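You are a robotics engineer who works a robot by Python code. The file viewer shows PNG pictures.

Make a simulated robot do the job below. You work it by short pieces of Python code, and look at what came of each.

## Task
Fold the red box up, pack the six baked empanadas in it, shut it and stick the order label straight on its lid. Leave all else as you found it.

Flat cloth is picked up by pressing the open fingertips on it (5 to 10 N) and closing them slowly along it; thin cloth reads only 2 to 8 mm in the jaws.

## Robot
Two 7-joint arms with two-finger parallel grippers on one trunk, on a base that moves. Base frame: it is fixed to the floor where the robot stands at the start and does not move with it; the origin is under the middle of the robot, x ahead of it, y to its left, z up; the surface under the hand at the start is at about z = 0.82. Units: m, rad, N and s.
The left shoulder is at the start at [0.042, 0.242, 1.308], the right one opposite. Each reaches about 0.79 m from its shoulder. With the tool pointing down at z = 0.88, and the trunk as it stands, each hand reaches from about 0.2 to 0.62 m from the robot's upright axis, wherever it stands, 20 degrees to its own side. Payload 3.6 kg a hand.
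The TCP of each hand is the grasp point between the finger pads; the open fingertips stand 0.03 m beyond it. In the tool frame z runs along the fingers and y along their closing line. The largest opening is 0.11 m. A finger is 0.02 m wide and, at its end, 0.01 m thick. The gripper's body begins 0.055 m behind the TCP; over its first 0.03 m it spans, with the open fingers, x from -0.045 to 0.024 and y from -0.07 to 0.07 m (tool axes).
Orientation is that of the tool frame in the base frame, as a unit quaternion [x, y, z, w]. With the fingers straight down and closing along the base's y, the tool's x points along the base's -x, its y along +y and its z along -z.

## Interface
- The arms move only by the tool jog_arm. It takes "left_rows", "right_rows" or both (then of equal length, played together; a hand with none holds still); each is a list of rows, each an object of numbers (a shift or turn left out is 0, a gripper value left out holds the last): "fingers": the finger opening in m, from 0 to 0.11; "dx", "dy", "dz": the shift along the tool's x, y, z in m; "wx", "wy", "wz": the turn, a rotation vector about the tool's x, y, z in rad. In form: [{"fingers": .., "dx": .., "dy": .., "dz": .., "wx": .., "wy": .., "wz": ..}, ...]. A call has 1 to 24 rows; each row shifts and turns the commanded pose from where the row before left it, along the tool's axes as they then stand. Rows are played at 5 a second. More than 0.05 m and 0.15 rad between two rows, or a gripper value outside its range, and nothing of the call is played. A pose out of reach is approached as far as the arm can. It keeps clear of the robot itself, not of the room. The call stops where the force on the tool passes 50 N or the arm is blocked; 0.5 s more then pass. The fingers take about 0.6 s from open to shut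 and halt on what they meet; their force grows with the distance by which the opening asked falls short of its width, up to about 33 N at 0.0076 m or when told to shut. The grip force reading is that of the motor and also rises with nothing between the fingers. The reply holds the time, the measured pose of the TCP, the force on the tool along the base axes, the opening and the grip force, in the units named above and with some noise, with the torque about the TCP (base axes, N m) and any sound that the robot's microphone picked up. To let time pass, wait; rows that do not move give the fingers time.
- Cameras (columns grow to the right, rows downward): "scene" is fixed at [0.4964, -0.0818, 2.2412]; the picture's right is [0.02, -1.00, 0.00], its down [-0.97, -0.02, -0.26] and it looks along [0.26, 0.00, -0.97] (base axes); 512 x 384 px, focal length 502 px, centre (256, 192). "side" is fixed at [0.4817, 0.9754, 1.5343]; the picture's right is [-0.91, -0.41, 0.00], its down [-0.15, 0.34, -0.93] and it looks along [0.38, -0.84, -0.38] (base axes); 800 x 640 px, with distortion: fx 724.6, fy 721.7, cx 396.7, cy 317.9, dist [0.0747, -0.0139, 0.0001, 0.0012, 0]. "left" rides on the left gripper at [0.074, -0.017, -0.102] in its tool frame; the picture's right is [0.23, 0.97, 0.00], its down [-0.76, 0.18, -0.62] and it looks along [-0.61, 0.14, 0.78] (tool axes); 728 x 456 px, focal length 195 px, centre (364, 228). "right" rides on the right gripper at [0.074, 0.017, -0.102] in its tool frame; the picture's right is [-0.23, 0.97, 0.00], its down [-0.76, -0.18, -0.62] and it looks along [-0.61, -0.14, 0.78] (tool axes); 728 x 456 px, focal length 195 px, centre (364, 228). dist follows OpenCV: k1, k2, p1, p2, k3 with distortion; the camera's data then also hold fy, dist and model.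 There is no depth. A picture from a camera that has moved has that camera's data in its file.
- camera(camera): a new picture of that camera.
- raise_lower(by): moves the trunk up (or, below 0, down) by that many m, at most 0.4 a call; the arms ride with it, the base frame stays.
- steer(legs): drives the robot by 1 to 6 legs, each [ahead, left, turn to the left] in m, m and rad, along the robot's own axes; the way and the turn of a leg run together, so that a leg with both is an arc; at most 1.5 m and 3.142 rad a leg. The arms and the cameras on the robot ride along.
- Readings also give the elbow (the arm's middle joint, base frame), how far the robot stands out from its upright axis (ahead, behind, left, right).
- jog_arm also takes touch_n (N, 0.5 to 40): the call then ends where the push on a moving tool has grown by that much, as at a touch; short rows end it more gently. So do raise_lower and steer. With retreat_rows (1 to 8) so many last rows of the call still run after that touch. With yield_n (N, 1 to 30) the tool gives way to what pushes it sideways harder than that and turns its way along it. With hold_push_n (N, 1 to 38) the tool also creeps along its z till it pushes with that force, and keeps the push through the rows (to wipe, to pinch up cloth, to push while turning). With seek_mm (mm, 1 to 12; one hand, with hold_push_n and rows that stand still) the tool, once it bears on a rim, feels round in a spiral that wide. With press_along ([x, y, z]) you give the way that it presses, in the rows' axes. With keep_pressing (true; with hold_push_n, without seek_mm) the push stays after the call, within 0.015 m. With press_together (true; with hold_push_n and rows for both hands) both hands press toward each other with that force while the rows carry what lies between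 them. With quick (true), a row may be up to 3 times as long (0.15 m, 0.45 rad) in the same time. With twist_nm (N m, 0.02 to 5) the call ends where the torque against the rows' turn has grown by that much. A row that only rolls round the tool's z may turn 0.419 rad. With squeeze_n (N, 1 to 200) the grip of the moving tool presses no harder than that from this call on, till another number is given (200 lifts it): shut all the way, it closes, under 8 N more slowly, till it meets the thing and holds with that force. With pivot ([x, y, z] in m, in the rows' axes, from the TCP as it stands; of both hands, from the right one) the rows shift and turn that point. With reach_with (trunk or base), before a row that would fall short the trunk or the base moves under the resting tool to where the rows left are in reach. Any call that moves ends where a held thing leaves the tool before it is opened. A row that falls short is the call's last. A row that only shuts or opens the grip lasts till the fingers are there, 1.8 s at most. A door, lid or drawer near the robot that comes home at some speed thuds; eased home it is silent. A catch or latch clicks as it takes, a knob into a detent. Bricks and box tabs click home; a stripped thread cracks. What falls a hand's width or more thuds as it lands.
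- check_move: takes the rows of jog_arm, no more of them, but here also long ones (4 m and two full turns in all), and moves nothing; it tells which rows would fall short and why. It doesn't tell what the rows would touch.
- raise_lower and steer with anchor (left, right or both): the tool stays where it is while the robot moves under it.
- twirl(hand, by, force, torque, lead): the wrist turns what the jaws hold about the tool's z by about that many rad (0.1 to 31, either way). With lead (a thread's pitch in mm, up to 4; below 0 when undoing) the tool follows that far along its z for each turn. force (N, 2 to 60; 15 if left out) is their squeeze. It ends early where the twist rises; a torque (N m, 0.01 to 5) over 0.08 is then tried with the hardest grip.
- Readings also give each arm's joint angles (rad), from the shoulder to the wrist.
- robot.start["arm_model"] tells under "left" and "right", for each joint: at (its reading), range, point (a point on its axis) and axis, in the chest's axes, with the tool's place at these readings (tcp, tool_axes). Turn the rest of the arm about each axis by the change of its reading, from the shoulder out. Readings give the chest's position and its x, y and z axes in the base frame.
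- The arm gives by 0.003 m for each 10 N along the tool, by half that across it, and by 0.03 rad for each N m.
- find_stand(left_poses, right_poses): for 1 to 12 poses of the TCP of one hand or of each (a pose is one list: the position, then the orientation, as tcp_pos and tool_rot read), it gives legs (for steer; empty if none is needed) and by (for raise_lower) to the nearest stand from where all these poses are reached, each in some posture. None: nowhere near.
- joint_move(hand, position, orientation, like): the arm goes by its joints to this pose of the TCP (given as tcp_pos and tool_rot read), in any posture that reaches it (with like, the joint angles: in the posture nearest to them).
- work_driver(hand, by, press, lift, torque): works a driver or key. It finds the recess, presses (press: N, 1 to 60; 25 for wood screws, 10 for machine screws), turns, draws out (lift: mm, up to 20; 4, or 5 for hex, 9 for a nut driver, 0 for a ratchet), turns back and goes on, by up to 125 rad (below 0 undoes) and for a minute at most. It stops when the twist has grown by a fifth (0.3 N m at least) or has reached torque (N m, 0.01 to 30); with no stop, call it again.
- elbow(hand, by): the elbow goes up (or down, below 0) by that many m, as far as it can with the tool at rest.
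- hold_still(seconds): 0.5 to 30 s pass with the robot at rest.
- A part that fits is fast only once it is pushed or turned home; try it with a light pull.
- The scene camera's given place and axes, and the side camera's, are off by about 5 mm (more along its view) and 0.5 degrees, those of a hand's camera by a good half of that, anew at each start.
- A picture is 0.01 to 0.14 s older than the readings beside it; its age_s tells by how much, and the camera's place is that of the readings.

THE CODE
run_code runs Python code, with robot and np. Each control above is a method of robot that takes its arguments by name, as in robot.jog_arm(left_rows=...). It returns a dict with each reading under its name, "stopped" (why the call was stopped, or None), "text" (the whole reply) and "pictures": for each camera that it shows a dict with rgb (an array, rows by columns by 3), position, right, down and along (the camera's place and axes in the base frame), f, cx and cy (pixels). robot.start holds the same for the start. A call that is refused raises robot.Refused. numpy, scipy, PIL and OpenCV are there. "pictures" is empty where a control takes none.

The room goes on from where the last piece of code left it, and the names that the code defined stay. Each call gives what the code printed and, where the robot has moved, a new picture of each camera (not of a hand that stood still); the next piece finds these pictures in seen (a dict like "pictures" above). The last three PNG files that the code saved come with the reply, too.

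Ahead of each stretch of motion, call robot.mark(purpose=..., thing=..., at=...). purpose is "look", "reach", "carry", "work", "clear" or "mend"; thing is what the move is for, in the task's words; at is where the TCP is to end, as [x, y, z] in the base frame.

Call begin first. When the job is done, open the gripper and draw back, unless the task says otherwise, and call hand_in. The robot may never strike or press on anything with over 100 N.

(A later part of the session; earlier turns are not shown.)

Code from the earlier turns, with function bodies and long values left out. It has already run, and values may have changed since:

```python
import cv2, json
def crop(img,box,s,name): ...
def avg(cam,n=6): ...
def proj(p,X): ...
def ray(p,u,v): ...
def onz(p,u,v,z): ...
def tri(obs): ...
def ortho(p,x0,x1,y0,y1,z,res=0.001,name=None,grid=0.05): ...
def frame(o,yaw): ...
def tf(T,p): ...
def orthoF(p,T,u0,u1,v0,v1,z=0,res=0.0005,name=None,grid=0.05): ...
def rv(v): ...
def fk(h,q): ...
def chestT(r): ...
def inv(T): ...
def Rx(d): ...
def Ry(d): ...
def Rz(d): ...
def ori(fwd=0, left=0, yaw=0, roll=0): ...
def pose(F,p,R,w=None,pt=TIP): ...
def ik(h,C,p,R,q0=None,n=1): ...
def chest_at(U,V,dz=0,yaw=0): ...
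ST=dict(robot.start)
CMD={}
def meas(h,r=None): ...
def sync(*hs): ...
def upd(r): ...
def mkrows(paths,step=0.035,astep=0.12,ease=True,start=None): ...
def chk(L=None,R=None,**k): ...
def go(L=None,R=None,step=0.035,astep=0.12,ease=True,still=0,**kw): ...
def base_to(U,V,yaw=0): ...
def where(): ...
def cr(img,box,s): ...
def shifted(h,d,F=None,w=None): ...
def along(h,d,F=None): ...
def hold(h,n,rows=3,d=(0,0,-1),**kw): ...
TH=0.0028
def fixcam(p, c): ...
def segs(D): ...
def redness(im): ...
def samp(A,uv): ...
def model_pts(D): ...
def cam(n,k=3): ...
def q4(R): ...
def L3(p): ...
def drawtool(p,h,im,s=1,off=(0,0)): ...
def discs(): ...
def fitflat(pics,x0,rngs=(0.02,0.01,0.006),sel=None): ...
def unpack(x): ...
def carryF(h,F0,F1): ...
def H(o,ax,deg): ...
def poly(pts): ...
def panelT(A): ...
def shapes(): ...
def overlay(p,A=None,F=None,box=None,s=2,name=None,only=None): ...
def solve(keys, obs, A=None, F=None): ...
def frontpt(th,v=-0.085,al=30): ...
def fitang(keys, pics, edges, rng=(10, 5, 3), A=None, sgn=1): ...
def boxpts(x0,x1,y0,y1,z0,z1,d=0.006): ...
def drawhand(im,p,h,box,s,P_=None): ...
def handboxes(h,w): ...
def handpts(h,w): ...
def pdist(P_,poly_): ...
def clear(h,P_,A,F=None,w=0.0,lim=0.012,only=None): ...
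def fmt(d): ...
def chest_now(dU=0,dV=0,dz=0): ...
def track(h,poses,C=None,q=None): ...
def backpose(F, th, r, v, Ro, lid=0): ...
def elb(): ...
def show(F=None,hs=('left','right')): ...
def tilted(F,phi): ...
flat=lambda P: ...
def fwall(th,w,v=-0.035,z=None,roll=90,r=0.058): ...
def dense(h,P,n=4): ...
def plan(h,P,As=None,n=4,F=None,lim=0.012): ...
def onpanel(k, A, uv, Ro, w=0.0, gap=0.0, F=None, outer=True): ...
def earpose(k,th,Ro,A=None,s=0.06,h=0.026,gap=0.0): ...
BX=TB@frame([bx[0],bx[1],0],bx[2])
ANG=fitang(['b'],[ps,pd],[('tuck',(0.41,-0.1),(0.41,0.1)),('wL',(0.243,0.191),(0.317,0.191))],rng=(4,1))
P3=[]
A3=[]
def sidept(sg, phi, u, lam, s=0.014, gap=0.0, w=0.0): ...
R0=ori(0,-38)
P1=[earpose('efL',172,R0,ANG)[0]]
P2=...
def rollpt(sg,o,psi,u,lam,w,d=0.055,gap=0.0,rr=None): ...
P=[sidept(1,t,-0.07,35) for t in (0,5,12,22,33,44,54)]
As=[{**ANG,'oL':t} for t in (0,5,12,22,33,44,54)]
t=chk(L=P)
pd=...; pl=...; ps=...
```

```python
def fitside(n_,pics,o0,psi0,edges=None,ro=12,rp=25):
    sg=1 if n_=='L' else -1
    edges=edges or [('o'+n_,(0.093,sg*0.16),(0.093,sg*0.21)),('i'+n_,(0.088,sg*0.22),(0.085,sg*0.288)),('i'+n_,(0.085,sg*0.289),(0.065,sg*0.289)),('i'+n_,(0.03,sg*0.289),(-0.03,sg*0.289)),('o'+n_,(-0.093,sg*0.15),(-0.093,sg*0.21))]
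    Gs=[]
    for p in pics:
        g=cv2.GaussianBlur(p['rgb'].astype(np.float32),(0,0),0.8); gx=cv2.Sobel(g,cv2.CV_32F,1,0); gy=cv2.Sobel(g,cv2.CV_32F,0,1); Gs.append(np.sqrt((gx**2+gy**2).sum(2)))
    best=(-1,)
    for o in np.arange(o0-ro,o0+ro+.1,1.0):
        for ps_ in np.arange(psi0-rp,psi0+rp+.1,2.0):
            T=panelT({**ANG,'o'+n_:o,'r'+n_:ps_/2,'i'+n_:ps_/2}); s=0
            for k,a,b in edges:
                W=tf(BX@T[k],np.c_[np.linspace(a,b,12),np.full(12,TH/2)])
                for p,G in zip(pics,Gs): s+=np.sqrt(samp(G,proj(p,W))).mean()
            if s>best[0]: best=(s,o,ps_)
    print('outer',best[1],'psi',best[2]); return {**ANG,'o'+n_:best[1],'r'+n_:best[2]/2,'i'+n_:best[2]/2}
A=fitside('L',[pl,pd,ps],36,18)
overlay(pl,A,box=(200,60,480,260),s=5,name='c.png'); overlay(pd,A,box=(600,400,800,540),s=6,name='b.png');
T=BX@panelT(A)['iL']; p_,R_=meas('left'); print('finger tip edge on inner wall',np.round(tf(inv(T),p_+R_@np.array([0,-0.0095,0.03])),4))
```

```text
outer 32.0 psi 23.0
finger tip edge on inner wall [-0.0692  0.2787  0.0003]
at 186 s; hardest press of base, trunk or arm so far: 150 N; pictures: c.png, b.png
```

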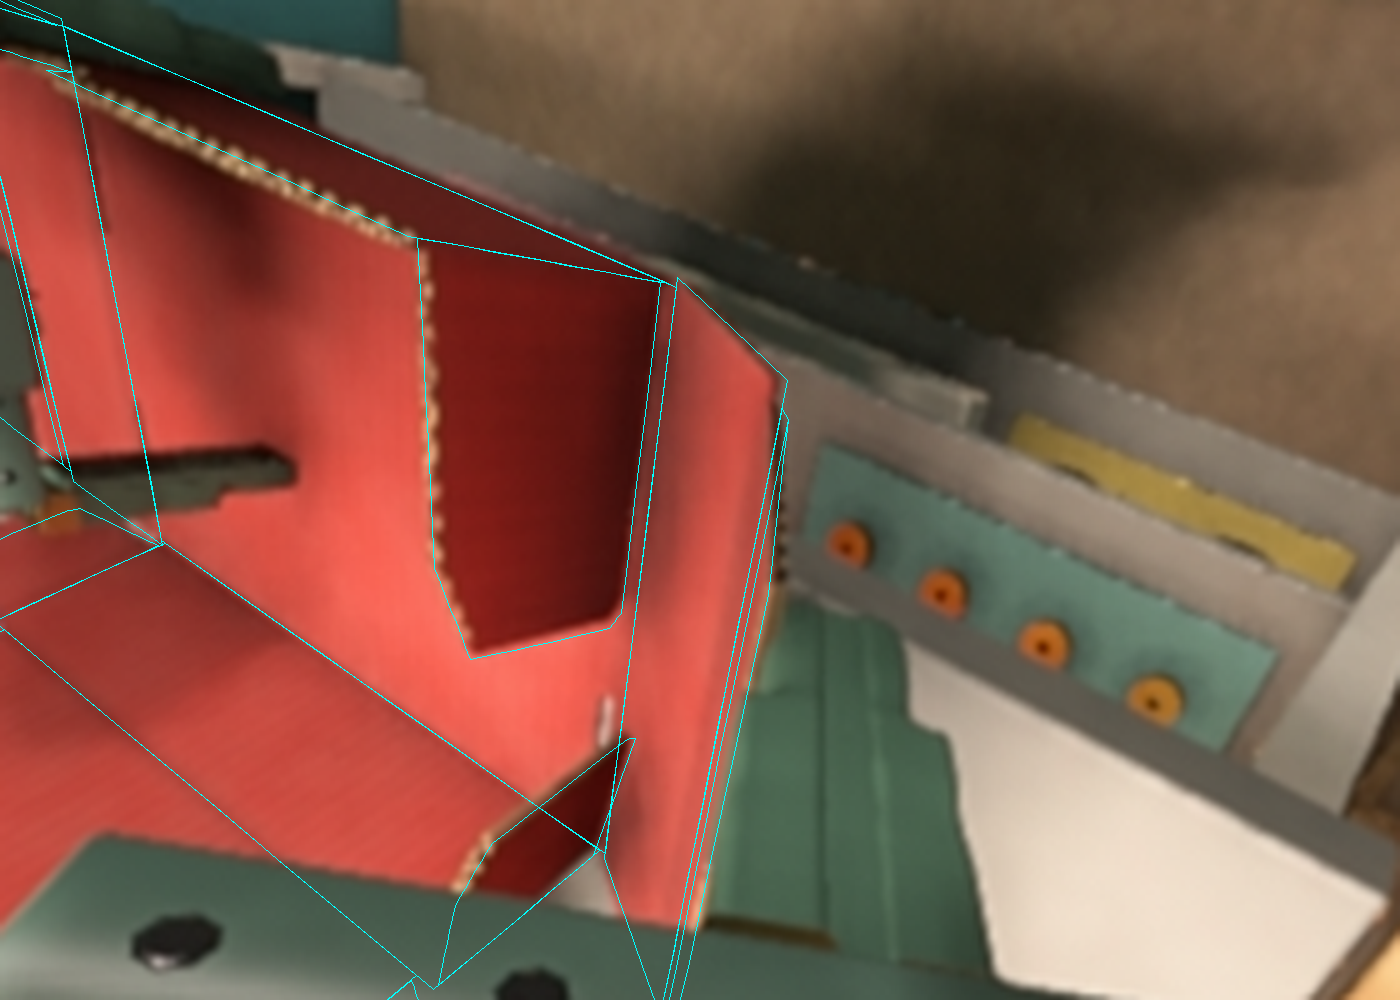

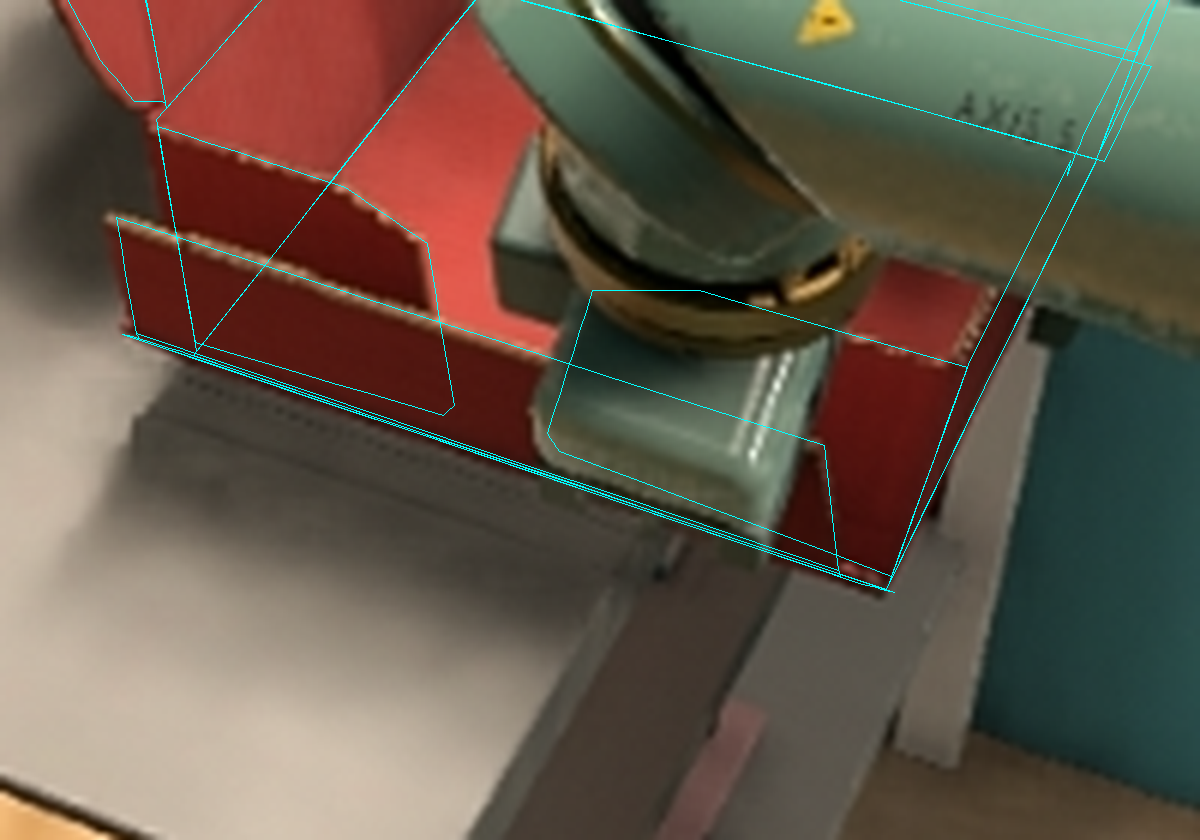

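```python
P=[];As=[]
for o,psi,u,lam,d in ((42,24,-0.069,35,0.053),(53,25,-0.06,34,0.049),(65,26,-0.04,31,0.048),(77,27,-0.016,27,0.048),(88,30,0.0,22,0.048)):
    p_,A=rollpt(1,o,psi,u,lam,0.0,d=d); P.append(p_); As.append(A)
plan('left',P,As)
r=go(L=P,step=0.014); show(BX)
pl=cam('left',3); pd=cam('side',3); ps=cam('scene',3)
A=fitside('L',[pl,pd,ps],84,36)
overlay(pl,A,s=2,name='c.png'); overlay(pd,A,box=(560,230,800,570),s=4,name='b.png'); overlay(ps,A,box=(200,240,480,384),s=5,name='a.png')
T=BX@panelT(A)['iL']; p_,R_=meas('left'); print('finger tip edge on inner wall',np.round(tf(inv(T),p_+R_@np.array([0,-0.0095,0.03])),4))
```

```text
0 tip [-0.069  0.229  0.101] e 0.0001 [ 1.21  1.31 -1.41  2.    2.19 -1.16  0.8 ] elb [ 0.12  0.54 -0.03] {'fin:iL': 0}
1 tip [-0.06   0.206  0.112] e 0.0001 [ 1.25  1.25 -1.41  2.02  2.15 -1.19  0.93] elb [ 0.14  0.53 -0.03] {'fin:iL': 0}
2 tip [-0.04   0.18   0.122] e 0.0000 [ 1.33  1.13 -1.42  2.    2.1  -1.27  1.09] elb [ 0.17  0.51 -0.03] {'fin:iL': 0}
3 tip [-0.016  0.153  0.128] e 0.0000 [ 1.4   0.99 -1.45  1.93  2.06 -1.35  1.24] elb [ 0.21  0.49 -0.03] {'fin:iL': 0}
4 tip [0.    0.126 0.127] e 0.0000 [ 1.46  0.85 -1.49  1.87  2.02 -1.42  1.38] elb [ 0.25  0.46 -0.02] {'fin:iL': 0}
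left tip [-0.0005  0.1257  0.1274] z [ 0.   -0.37 -0.93] err [-0.6  0.1  0.5] 0.004 F [-2.1  1.4 -0.1] T [ 0.07  0.07 -0.05] w 0.0 g 23.5 q [ 1.48  0.86 -1.52  1.88  2.02 -1.4   1.37] elb [ 0.25  0.46 -0.02]
right tip [-0.0417 -0.032  -0.0004] z [ 0.05  0.   -1.  ] err [ 3.2  0.2 -1.2] 0.012 F [-4.  -3.5 22.3] T [-0.19 -1.33 -0.18] w 0.1083 g 0.2 q [ 0.83  0.16 -1.11  1.65  1.48 -2.25  0.41] elb [ 0.26 -0.26 -0.2 ]
t 188.5 stopped None []
outer 90.0 psi 21.0
finger tip edge on inner wall [-0.0005  0.2695  0.0039]
at 188 s; hardest press of base, trunk or arm so far: 150 N; pictures: scene, left, side, c.png, b.png, a.png
```

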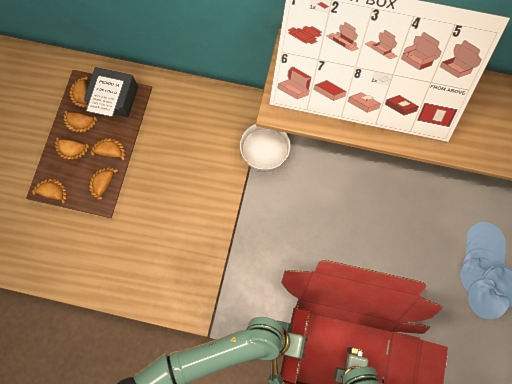

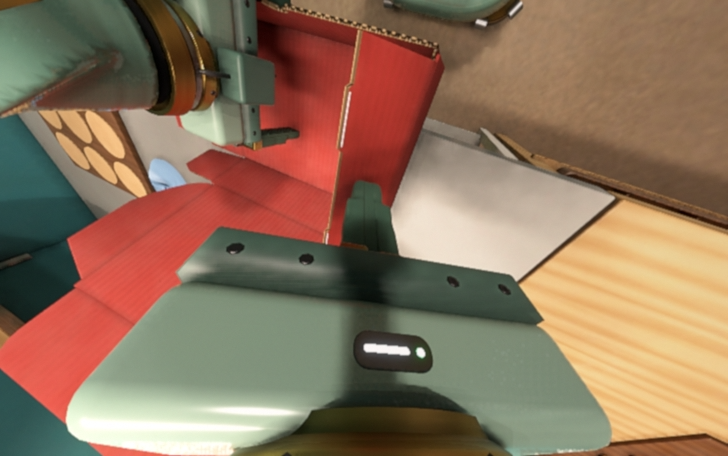

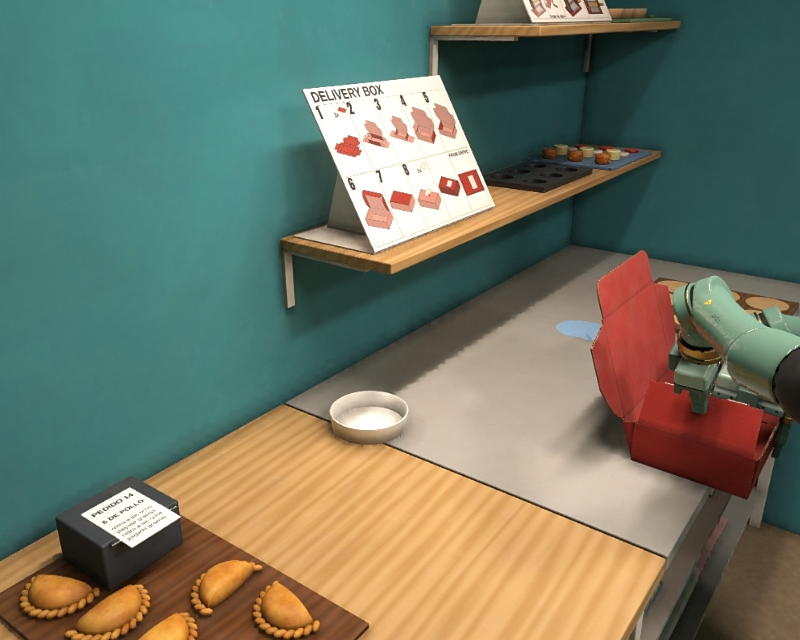

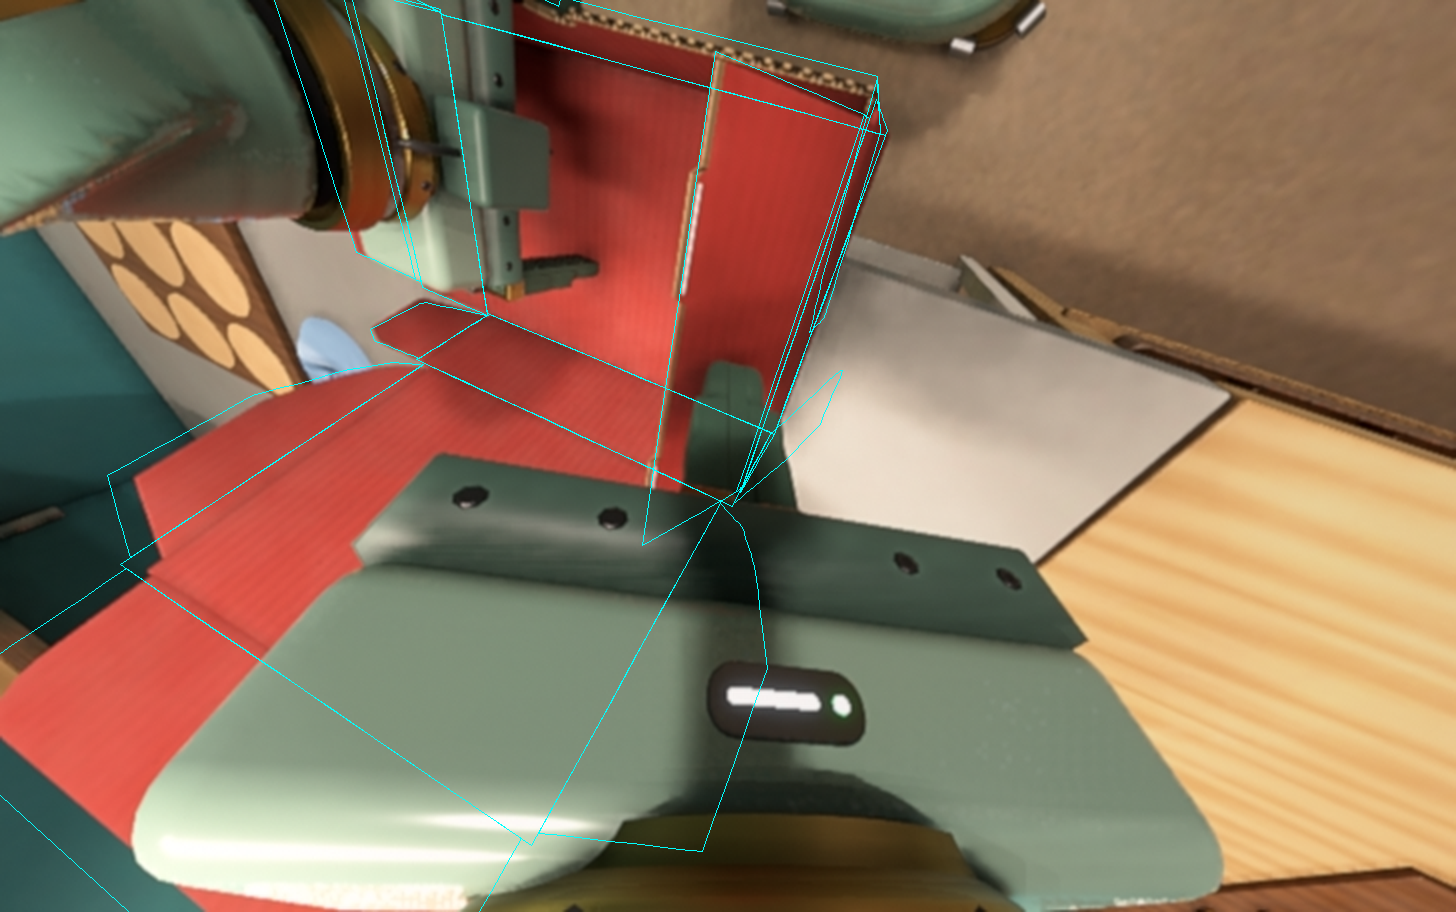

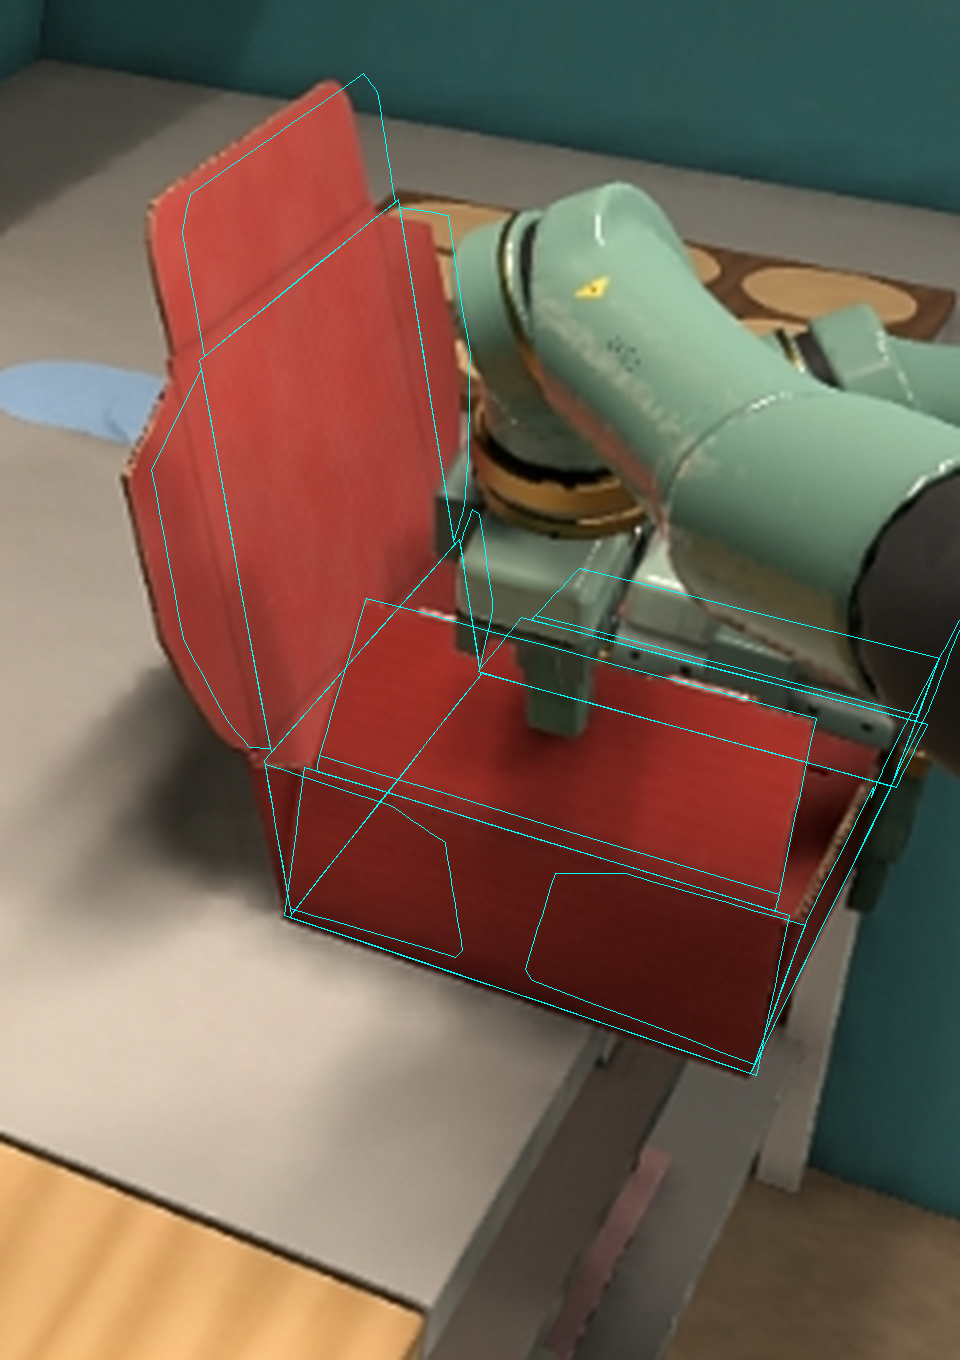

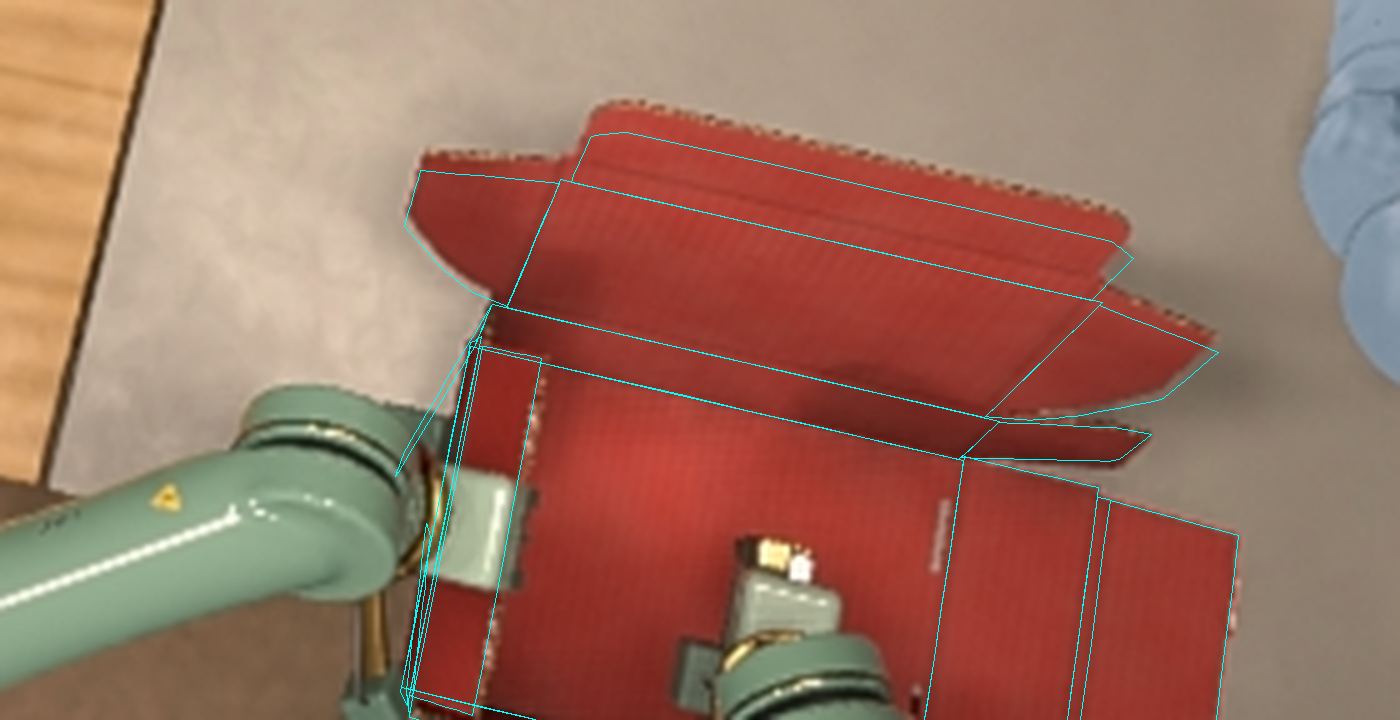

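```python
ANG.update(efL=90,ebL=90,b=71.5,f=86)
P=[];As=[]
for psi,lam,w,d in ((42,19,0.012,0.049),(56,16,0.032,0.05),(70,13,0.055,0.051),(84,11,0.072,0.052),(98,9,0.076,0.053)):
    p_,A=rollpt(1,90.5,psi,0.0,lam,w,d=d); P.append(p_); As.append(A)
plan('left',P,As)
def hh(PL=None,PR=None):
    a=PL or CMD['left']; b=PR or CMD['right']
    wa=PL[2] if PL and PL[2] is not None else ST['left_width']; wb=PR[2] if PR and PR[2] is not None else ST['right_width']
    def pts(h,P_,w):
        X=np.vstack(list(handpts(h,w).values())); cyl=np.array([[0.045*np.cos(t),0.045*np.sin(t),z] for t in np.arange(0,6.28,0.5) for z in np.arange(-0.27,-0.1,0.02)])
        return P_[0]+np.vstack([X,cyl])@P_[1].T
    from scipy.spatial import cKDTree
    return cKDTree(pts('left',a,wa)).query(pts('right',b,wb))[0].min()
print([round(hh(x),3) for x in P])
robot.mark(purpose='work',thing='left inner wall of the red box',at=[float(x) for x in P[-1][0]])
r=go(L=P,step=0.012); show(BX)
pl=cam('left',3); pd=cam('side',3); ps=cam('scene',3)
A=fitside('L',[pl,pd,ps],90,98,ro=8,rp=14)
overlay(pl,A,s=2,name='c.png'); overlay(pd,A,box=(560,230,800,570),s=4,name='b.png'); overlay(ps,A,box=(200,240,480,384),s=5,name='a.png');
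```

```text
0 tip [-0.     0.115  0.119] e 0.0001 [ 1.5   0.8  -1.55  1.86  1.99 -1.43  1.44] elb [ 0.26  0.44 -0.02] {'fin:iL': 0}
1 tip [0.    0.114 0.108] e 0.0000 [ 1.5   0.76 -1.58  1.85  1.96 -1.45  1.49] elb [ 0.26  0.44 -0.02] {'fin:iL': 0}
2 tip [0.    0.117 0.095] e 0.0000 [ 1.5   0.74 -1.61  1.84  1.93 -1.48  1.52] elb [ 0.27  0.43 -0.02] {'fin:rL': 10, 'fin:iL': 0}
3 tip [0.    0.121 0.082] e 0.0000 [ 1.49  0.72 -1.63  1.82  1.9  -1.48  1.53] elb [ 0.27  0.43 -0.02] {'fin:iL': 0}
4 tip [-0.     0.121  0.071] e 0.0000 [ 1.48  0.7  -1.66  1.81  1.87 -1.49  1.55] elb [ 0.28  0.42 -0.02] {'fin:iL': 0}
[np.float64(0.082), np.float64(0.076), np.float64(0.072), np.float64(0.066), np.float64(0.063)]
left tip [0.0004 0.1198 0.0727] z [-0.   -0.16 -0.99] err [ 0.4 -0.7  1.7] 0.009 F [ 0.7 -0.5  2.4] T [-0.14  0.    0.06] w 0.0765 g 0.6 q [ 1.48  0.7  -1.65  1.81  1.87 -1.49  1.55] elb [ 0.27  0.42 -0.03]
right tip [-0.0417 -0.032  -0.0004] z [ 0.05  0.   -1.  ] err [ 3.2  0.2 -1.2] 0.012 F [-3.1 -3.5 24. ] T [-0.17 -1.29 -0.14] w 0.1083 g 0.2 q [ 0.83  0.16 -1.11  1.65  1.48 -2.25  0.41] elb [ 0.26 -0.27 -0.2 ]
t 190.2 stopped None []
outer 82.0 psi 102.0
at 190 s; hardest press of base, trunk or arm so far: 150 N; pictures: scene, left, side, c.png, b.png, a.png
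```

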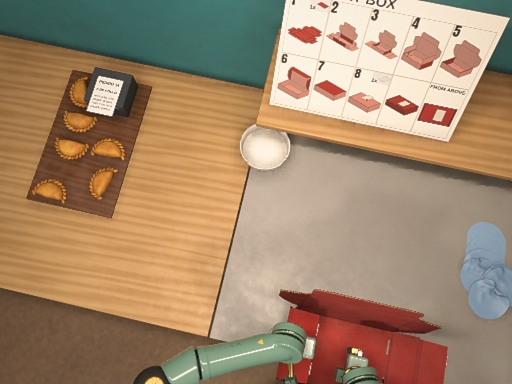

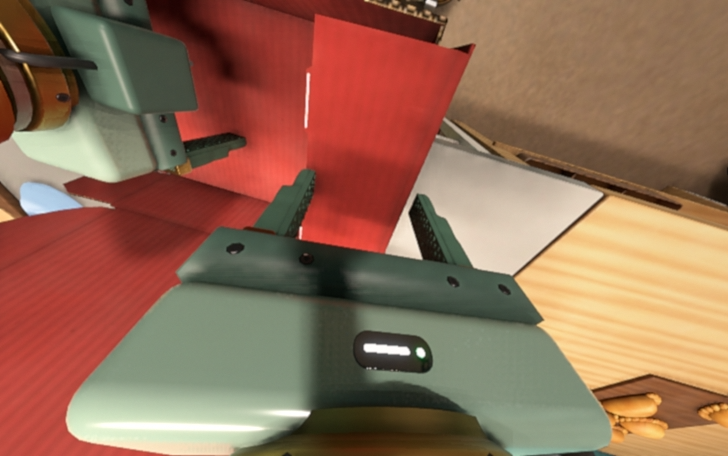

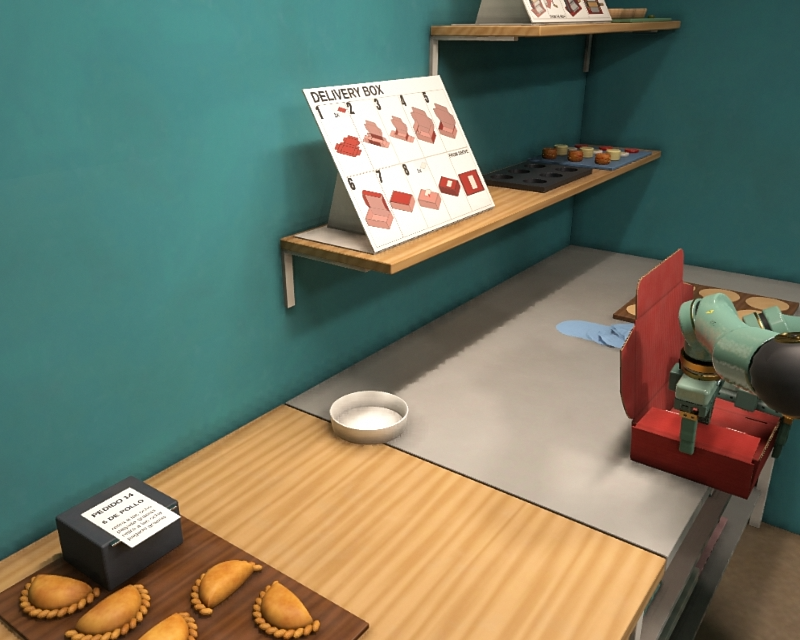

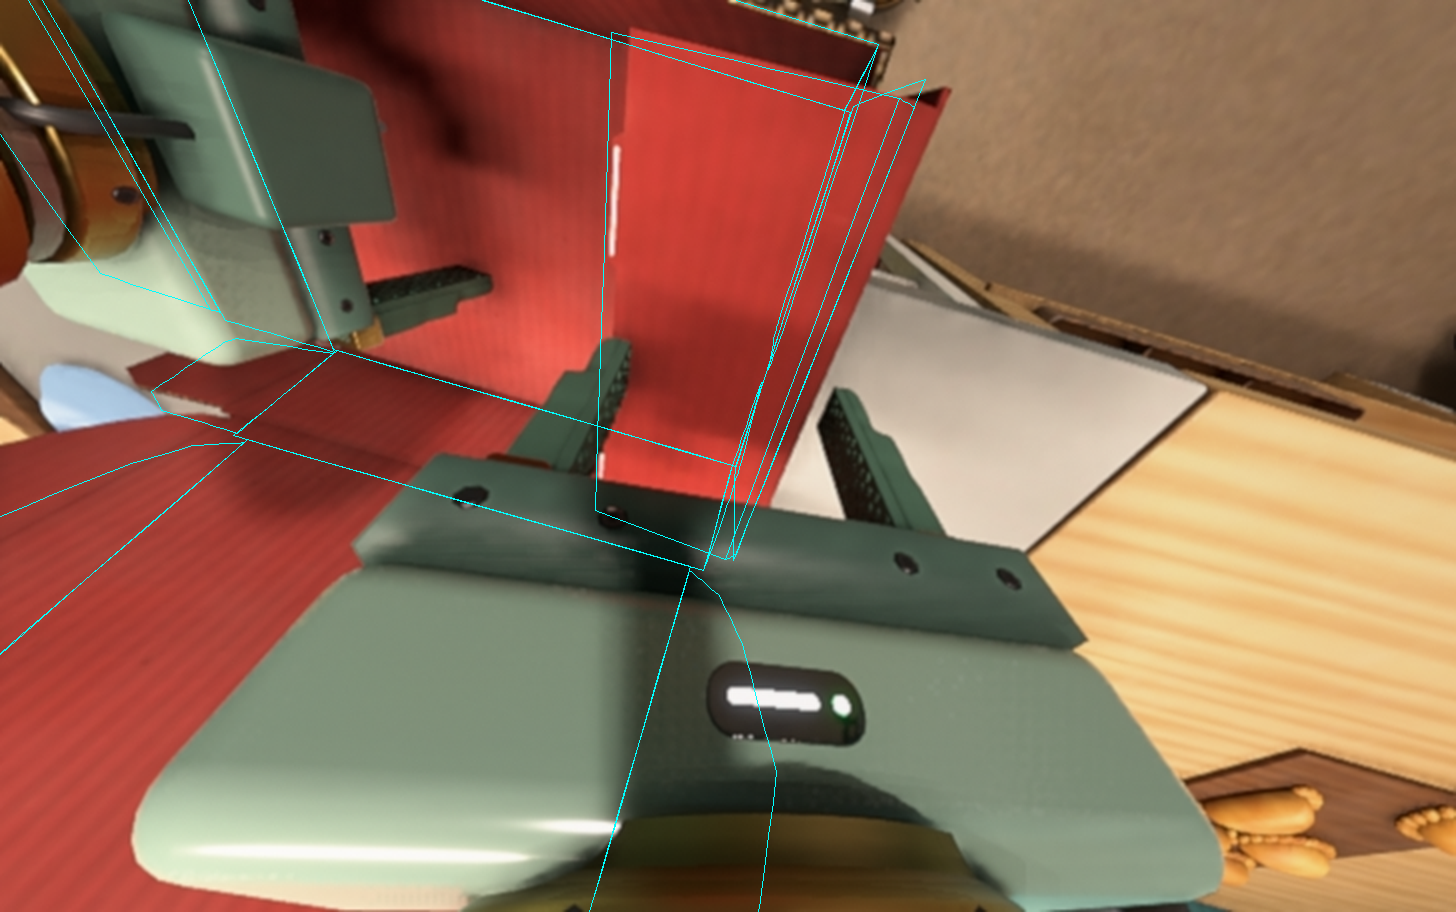

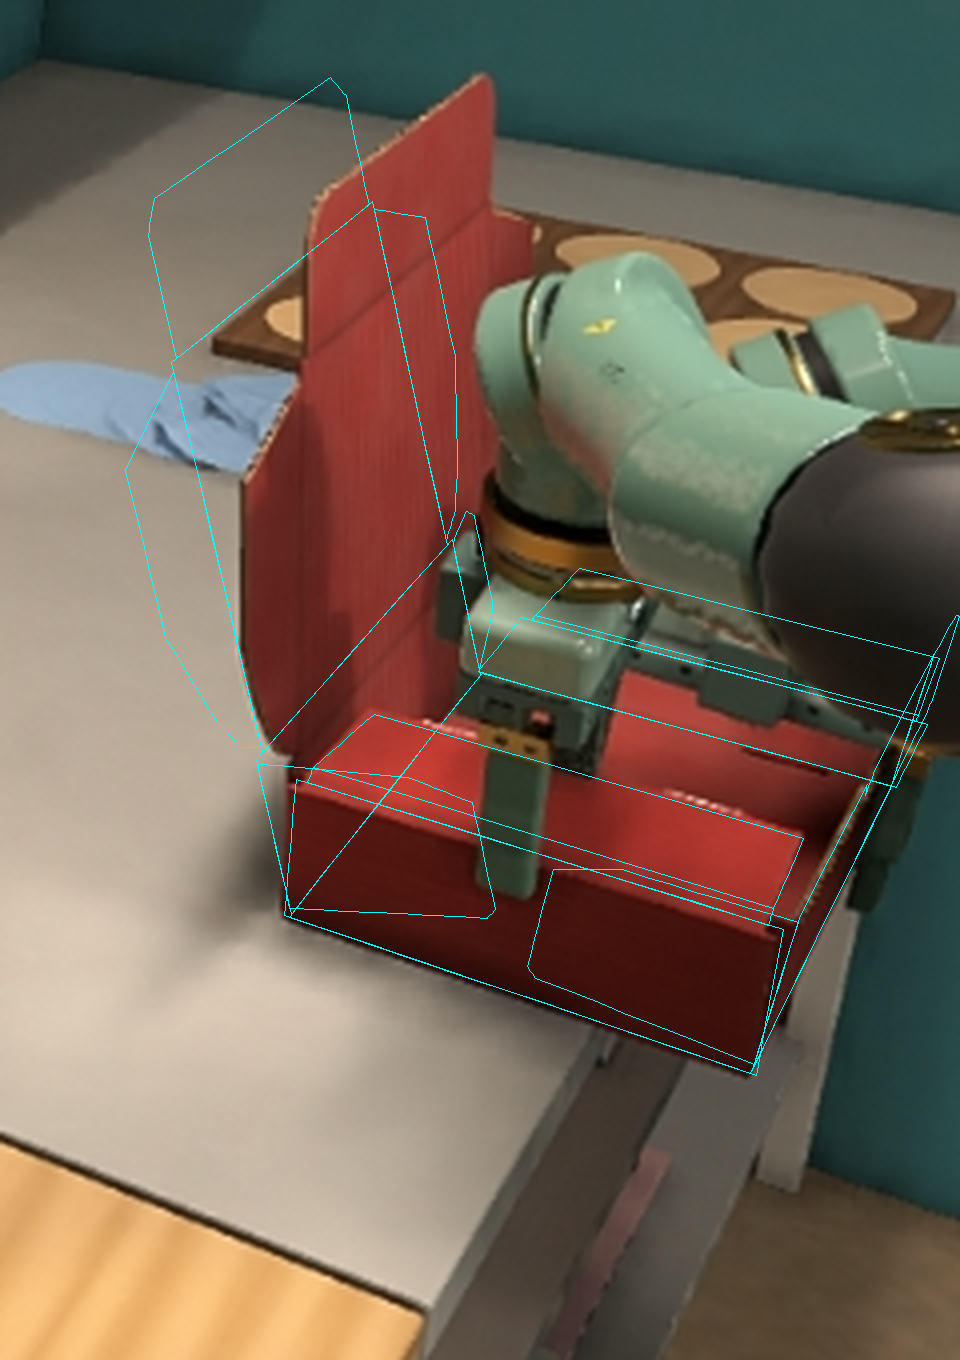

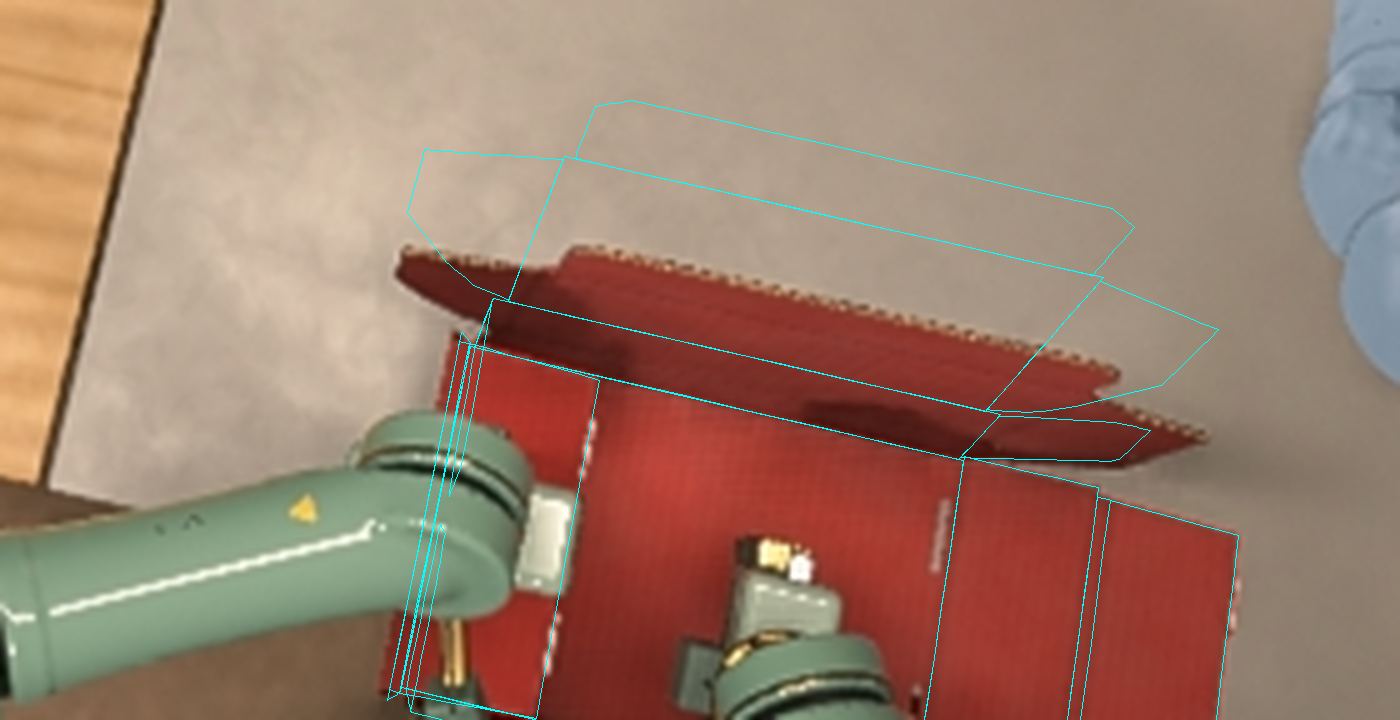

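```python
ANG.update(b=87)
def rollgrip(sg,psi,u,lam,d,m=0.001):
    n_='L' if sg>0 else 'R'; A={**ANG,'o'+n_:90,'r'+n_:psi/2,'i'+n_:psi/2}; T=panelT(A)['i'+n_]
    c=tf(T,[u,sg*(0.2185+d),0]); w=(0.1403+m-sg*c[1])/np.cos(np.radians(lam))
    return pose(BX,c,ori(0,-sg*lam),w,[0,-sg*w/2,0.03]),A
P=[];As=[]
for psi,lam,d,m in ((101,8,0.048,0.002),(112,7,0.048,0.001),(126,5,0.05,0.001),(140,3,0.053,0.0005),(152,1,0.056,0.0),(162,0,0.058,0.0)):
    p_,A=rollgrip(1,psi,0.0,lam,d,m); P.append(p_); As.append(A)
plan('left',P,As); print([round(x[2],4) for x in P],[round(hh(x),3) for x in P])
r=go(L=P,step=0.009); show(BX)
pl=cam('left',3); pd=cam('side',3); ps=cam('scene',3); pr=cam('right',3)
A=As[-1]
overlay(pl,A,s=2,name='c.png'); overlay(pd,A,box=(560,230,800,570),s=4,name='b.png'); overlay(ps,A,box=(200,240,480,384),s=5,name='a.png');
```

```text
0 tip [-0.     0.113  0.071] e 0.0000 [ 1.49  0.67 -1.66  1.8   1.87 -1.51  1.58] elb [ 0.28  0.41 -0.02] {'fin:efL': 5, 'fin:ebL': 5, 'fin:oL': 2, 'fin:rL': 5, 'fin:iL': 0}
1 tip [0.    0.114 0.062] e 0.0000 [ 1.48  0.65 -1.68  1.79  1.85 -1.51  1.59] elb [ 0.28  0.41 -0.03] {'fin:efL': 4, 'fin:ebL': 4, 'fin:oL': 1, 'fin:rL': 5, 'fin:iL': 0}
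2 tip [0.    0.115 0.051] e 0.0000 [ 1.47  0.63 -1.7   1.77  1.82 -1.52  1.61] elb [ 0.29  0.4  -0.03] {'fin:efL': 4, 'fin:ebL': 4, 'fin:oL': 1, 'fin:rL': 5, 'fin:iL': 0}
3 tip [0.    0.118 0.039] e 0.0000 [ 1.46  0.61 -1.72  1.75  1.8  -1.53  1.62] elb [ 0.29  0.4  -0.03] {'fin:efL': 3, 'fin:ebL': 3, 'fin:oL': 0, 'fin:rL': 5, 'fin:iL': 0}
4 tip [0.    0.121 0.03 ] e 0.0000 [ 1.46  0.59 -1.74  1.73  1.79 -1.55  1.64] elb [ 0.29  0.39 -0.04] {'fin:efL': 3, 'fin:ebL': 3, 'fin:oL': 0, 'fin:rL': 3, 'fin:iL': 0}
5 tip [0.    0.125 0.024] e 0.0000 [ 1.45  0.58 -1.75  1.72  1.77 -1.55  1.64] elb [ 0.29  0.39 -0.04] {'fin:efL': 3, 'fin:ebL': 3, 'fin:oL': 0, 'fin:rL': 2, 'fin:iL': 0}
[np.float64(0.0584), np.float64(0.0556), np.float64(0.0523), np.float64(0.0462), np.float64(0.0384), np.float64(0.0303)] [np.float64(0.061), np.float64(0.058), np.float64(0.056), np.float64(0.055), np.float64(0.055), np.float64(0.057)]
left tip [0.0007 0.1251 0.0263] z [-0.    0.01 -1.  ] err [ 0.8 -0.2  2.7] 0.007 F [-0.5 -1.   3.9] T [-0.03 -0.04 -0.01] w 0.0311 g 1.7 q [ 1.45  0.58 -1.75  1.72  1.78 -1.56  1.64] elb [ 0.3   0.39 -0.04]
right tip [-0.0416 -0.0324 -0.0004] z [ 0.05  0.   -1.  ] err [ 3.3 -0.3 -1.2] 0.012 F [-1.  -2.5 23.7] T [-0.14 -1.29 -0.17] w 0.1083 g 0.2 q [ 0.83  0.16 -1.1   1.65  1.48 -2.25  0.41] elb [ 0.26 -0.27 -0.2 ]
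t 192.2 stopped None []
at 192 s; hardest press of base, trunk or arm so far: 150 N; pictures: scene, left, side, c.png, b.png, a.png
```

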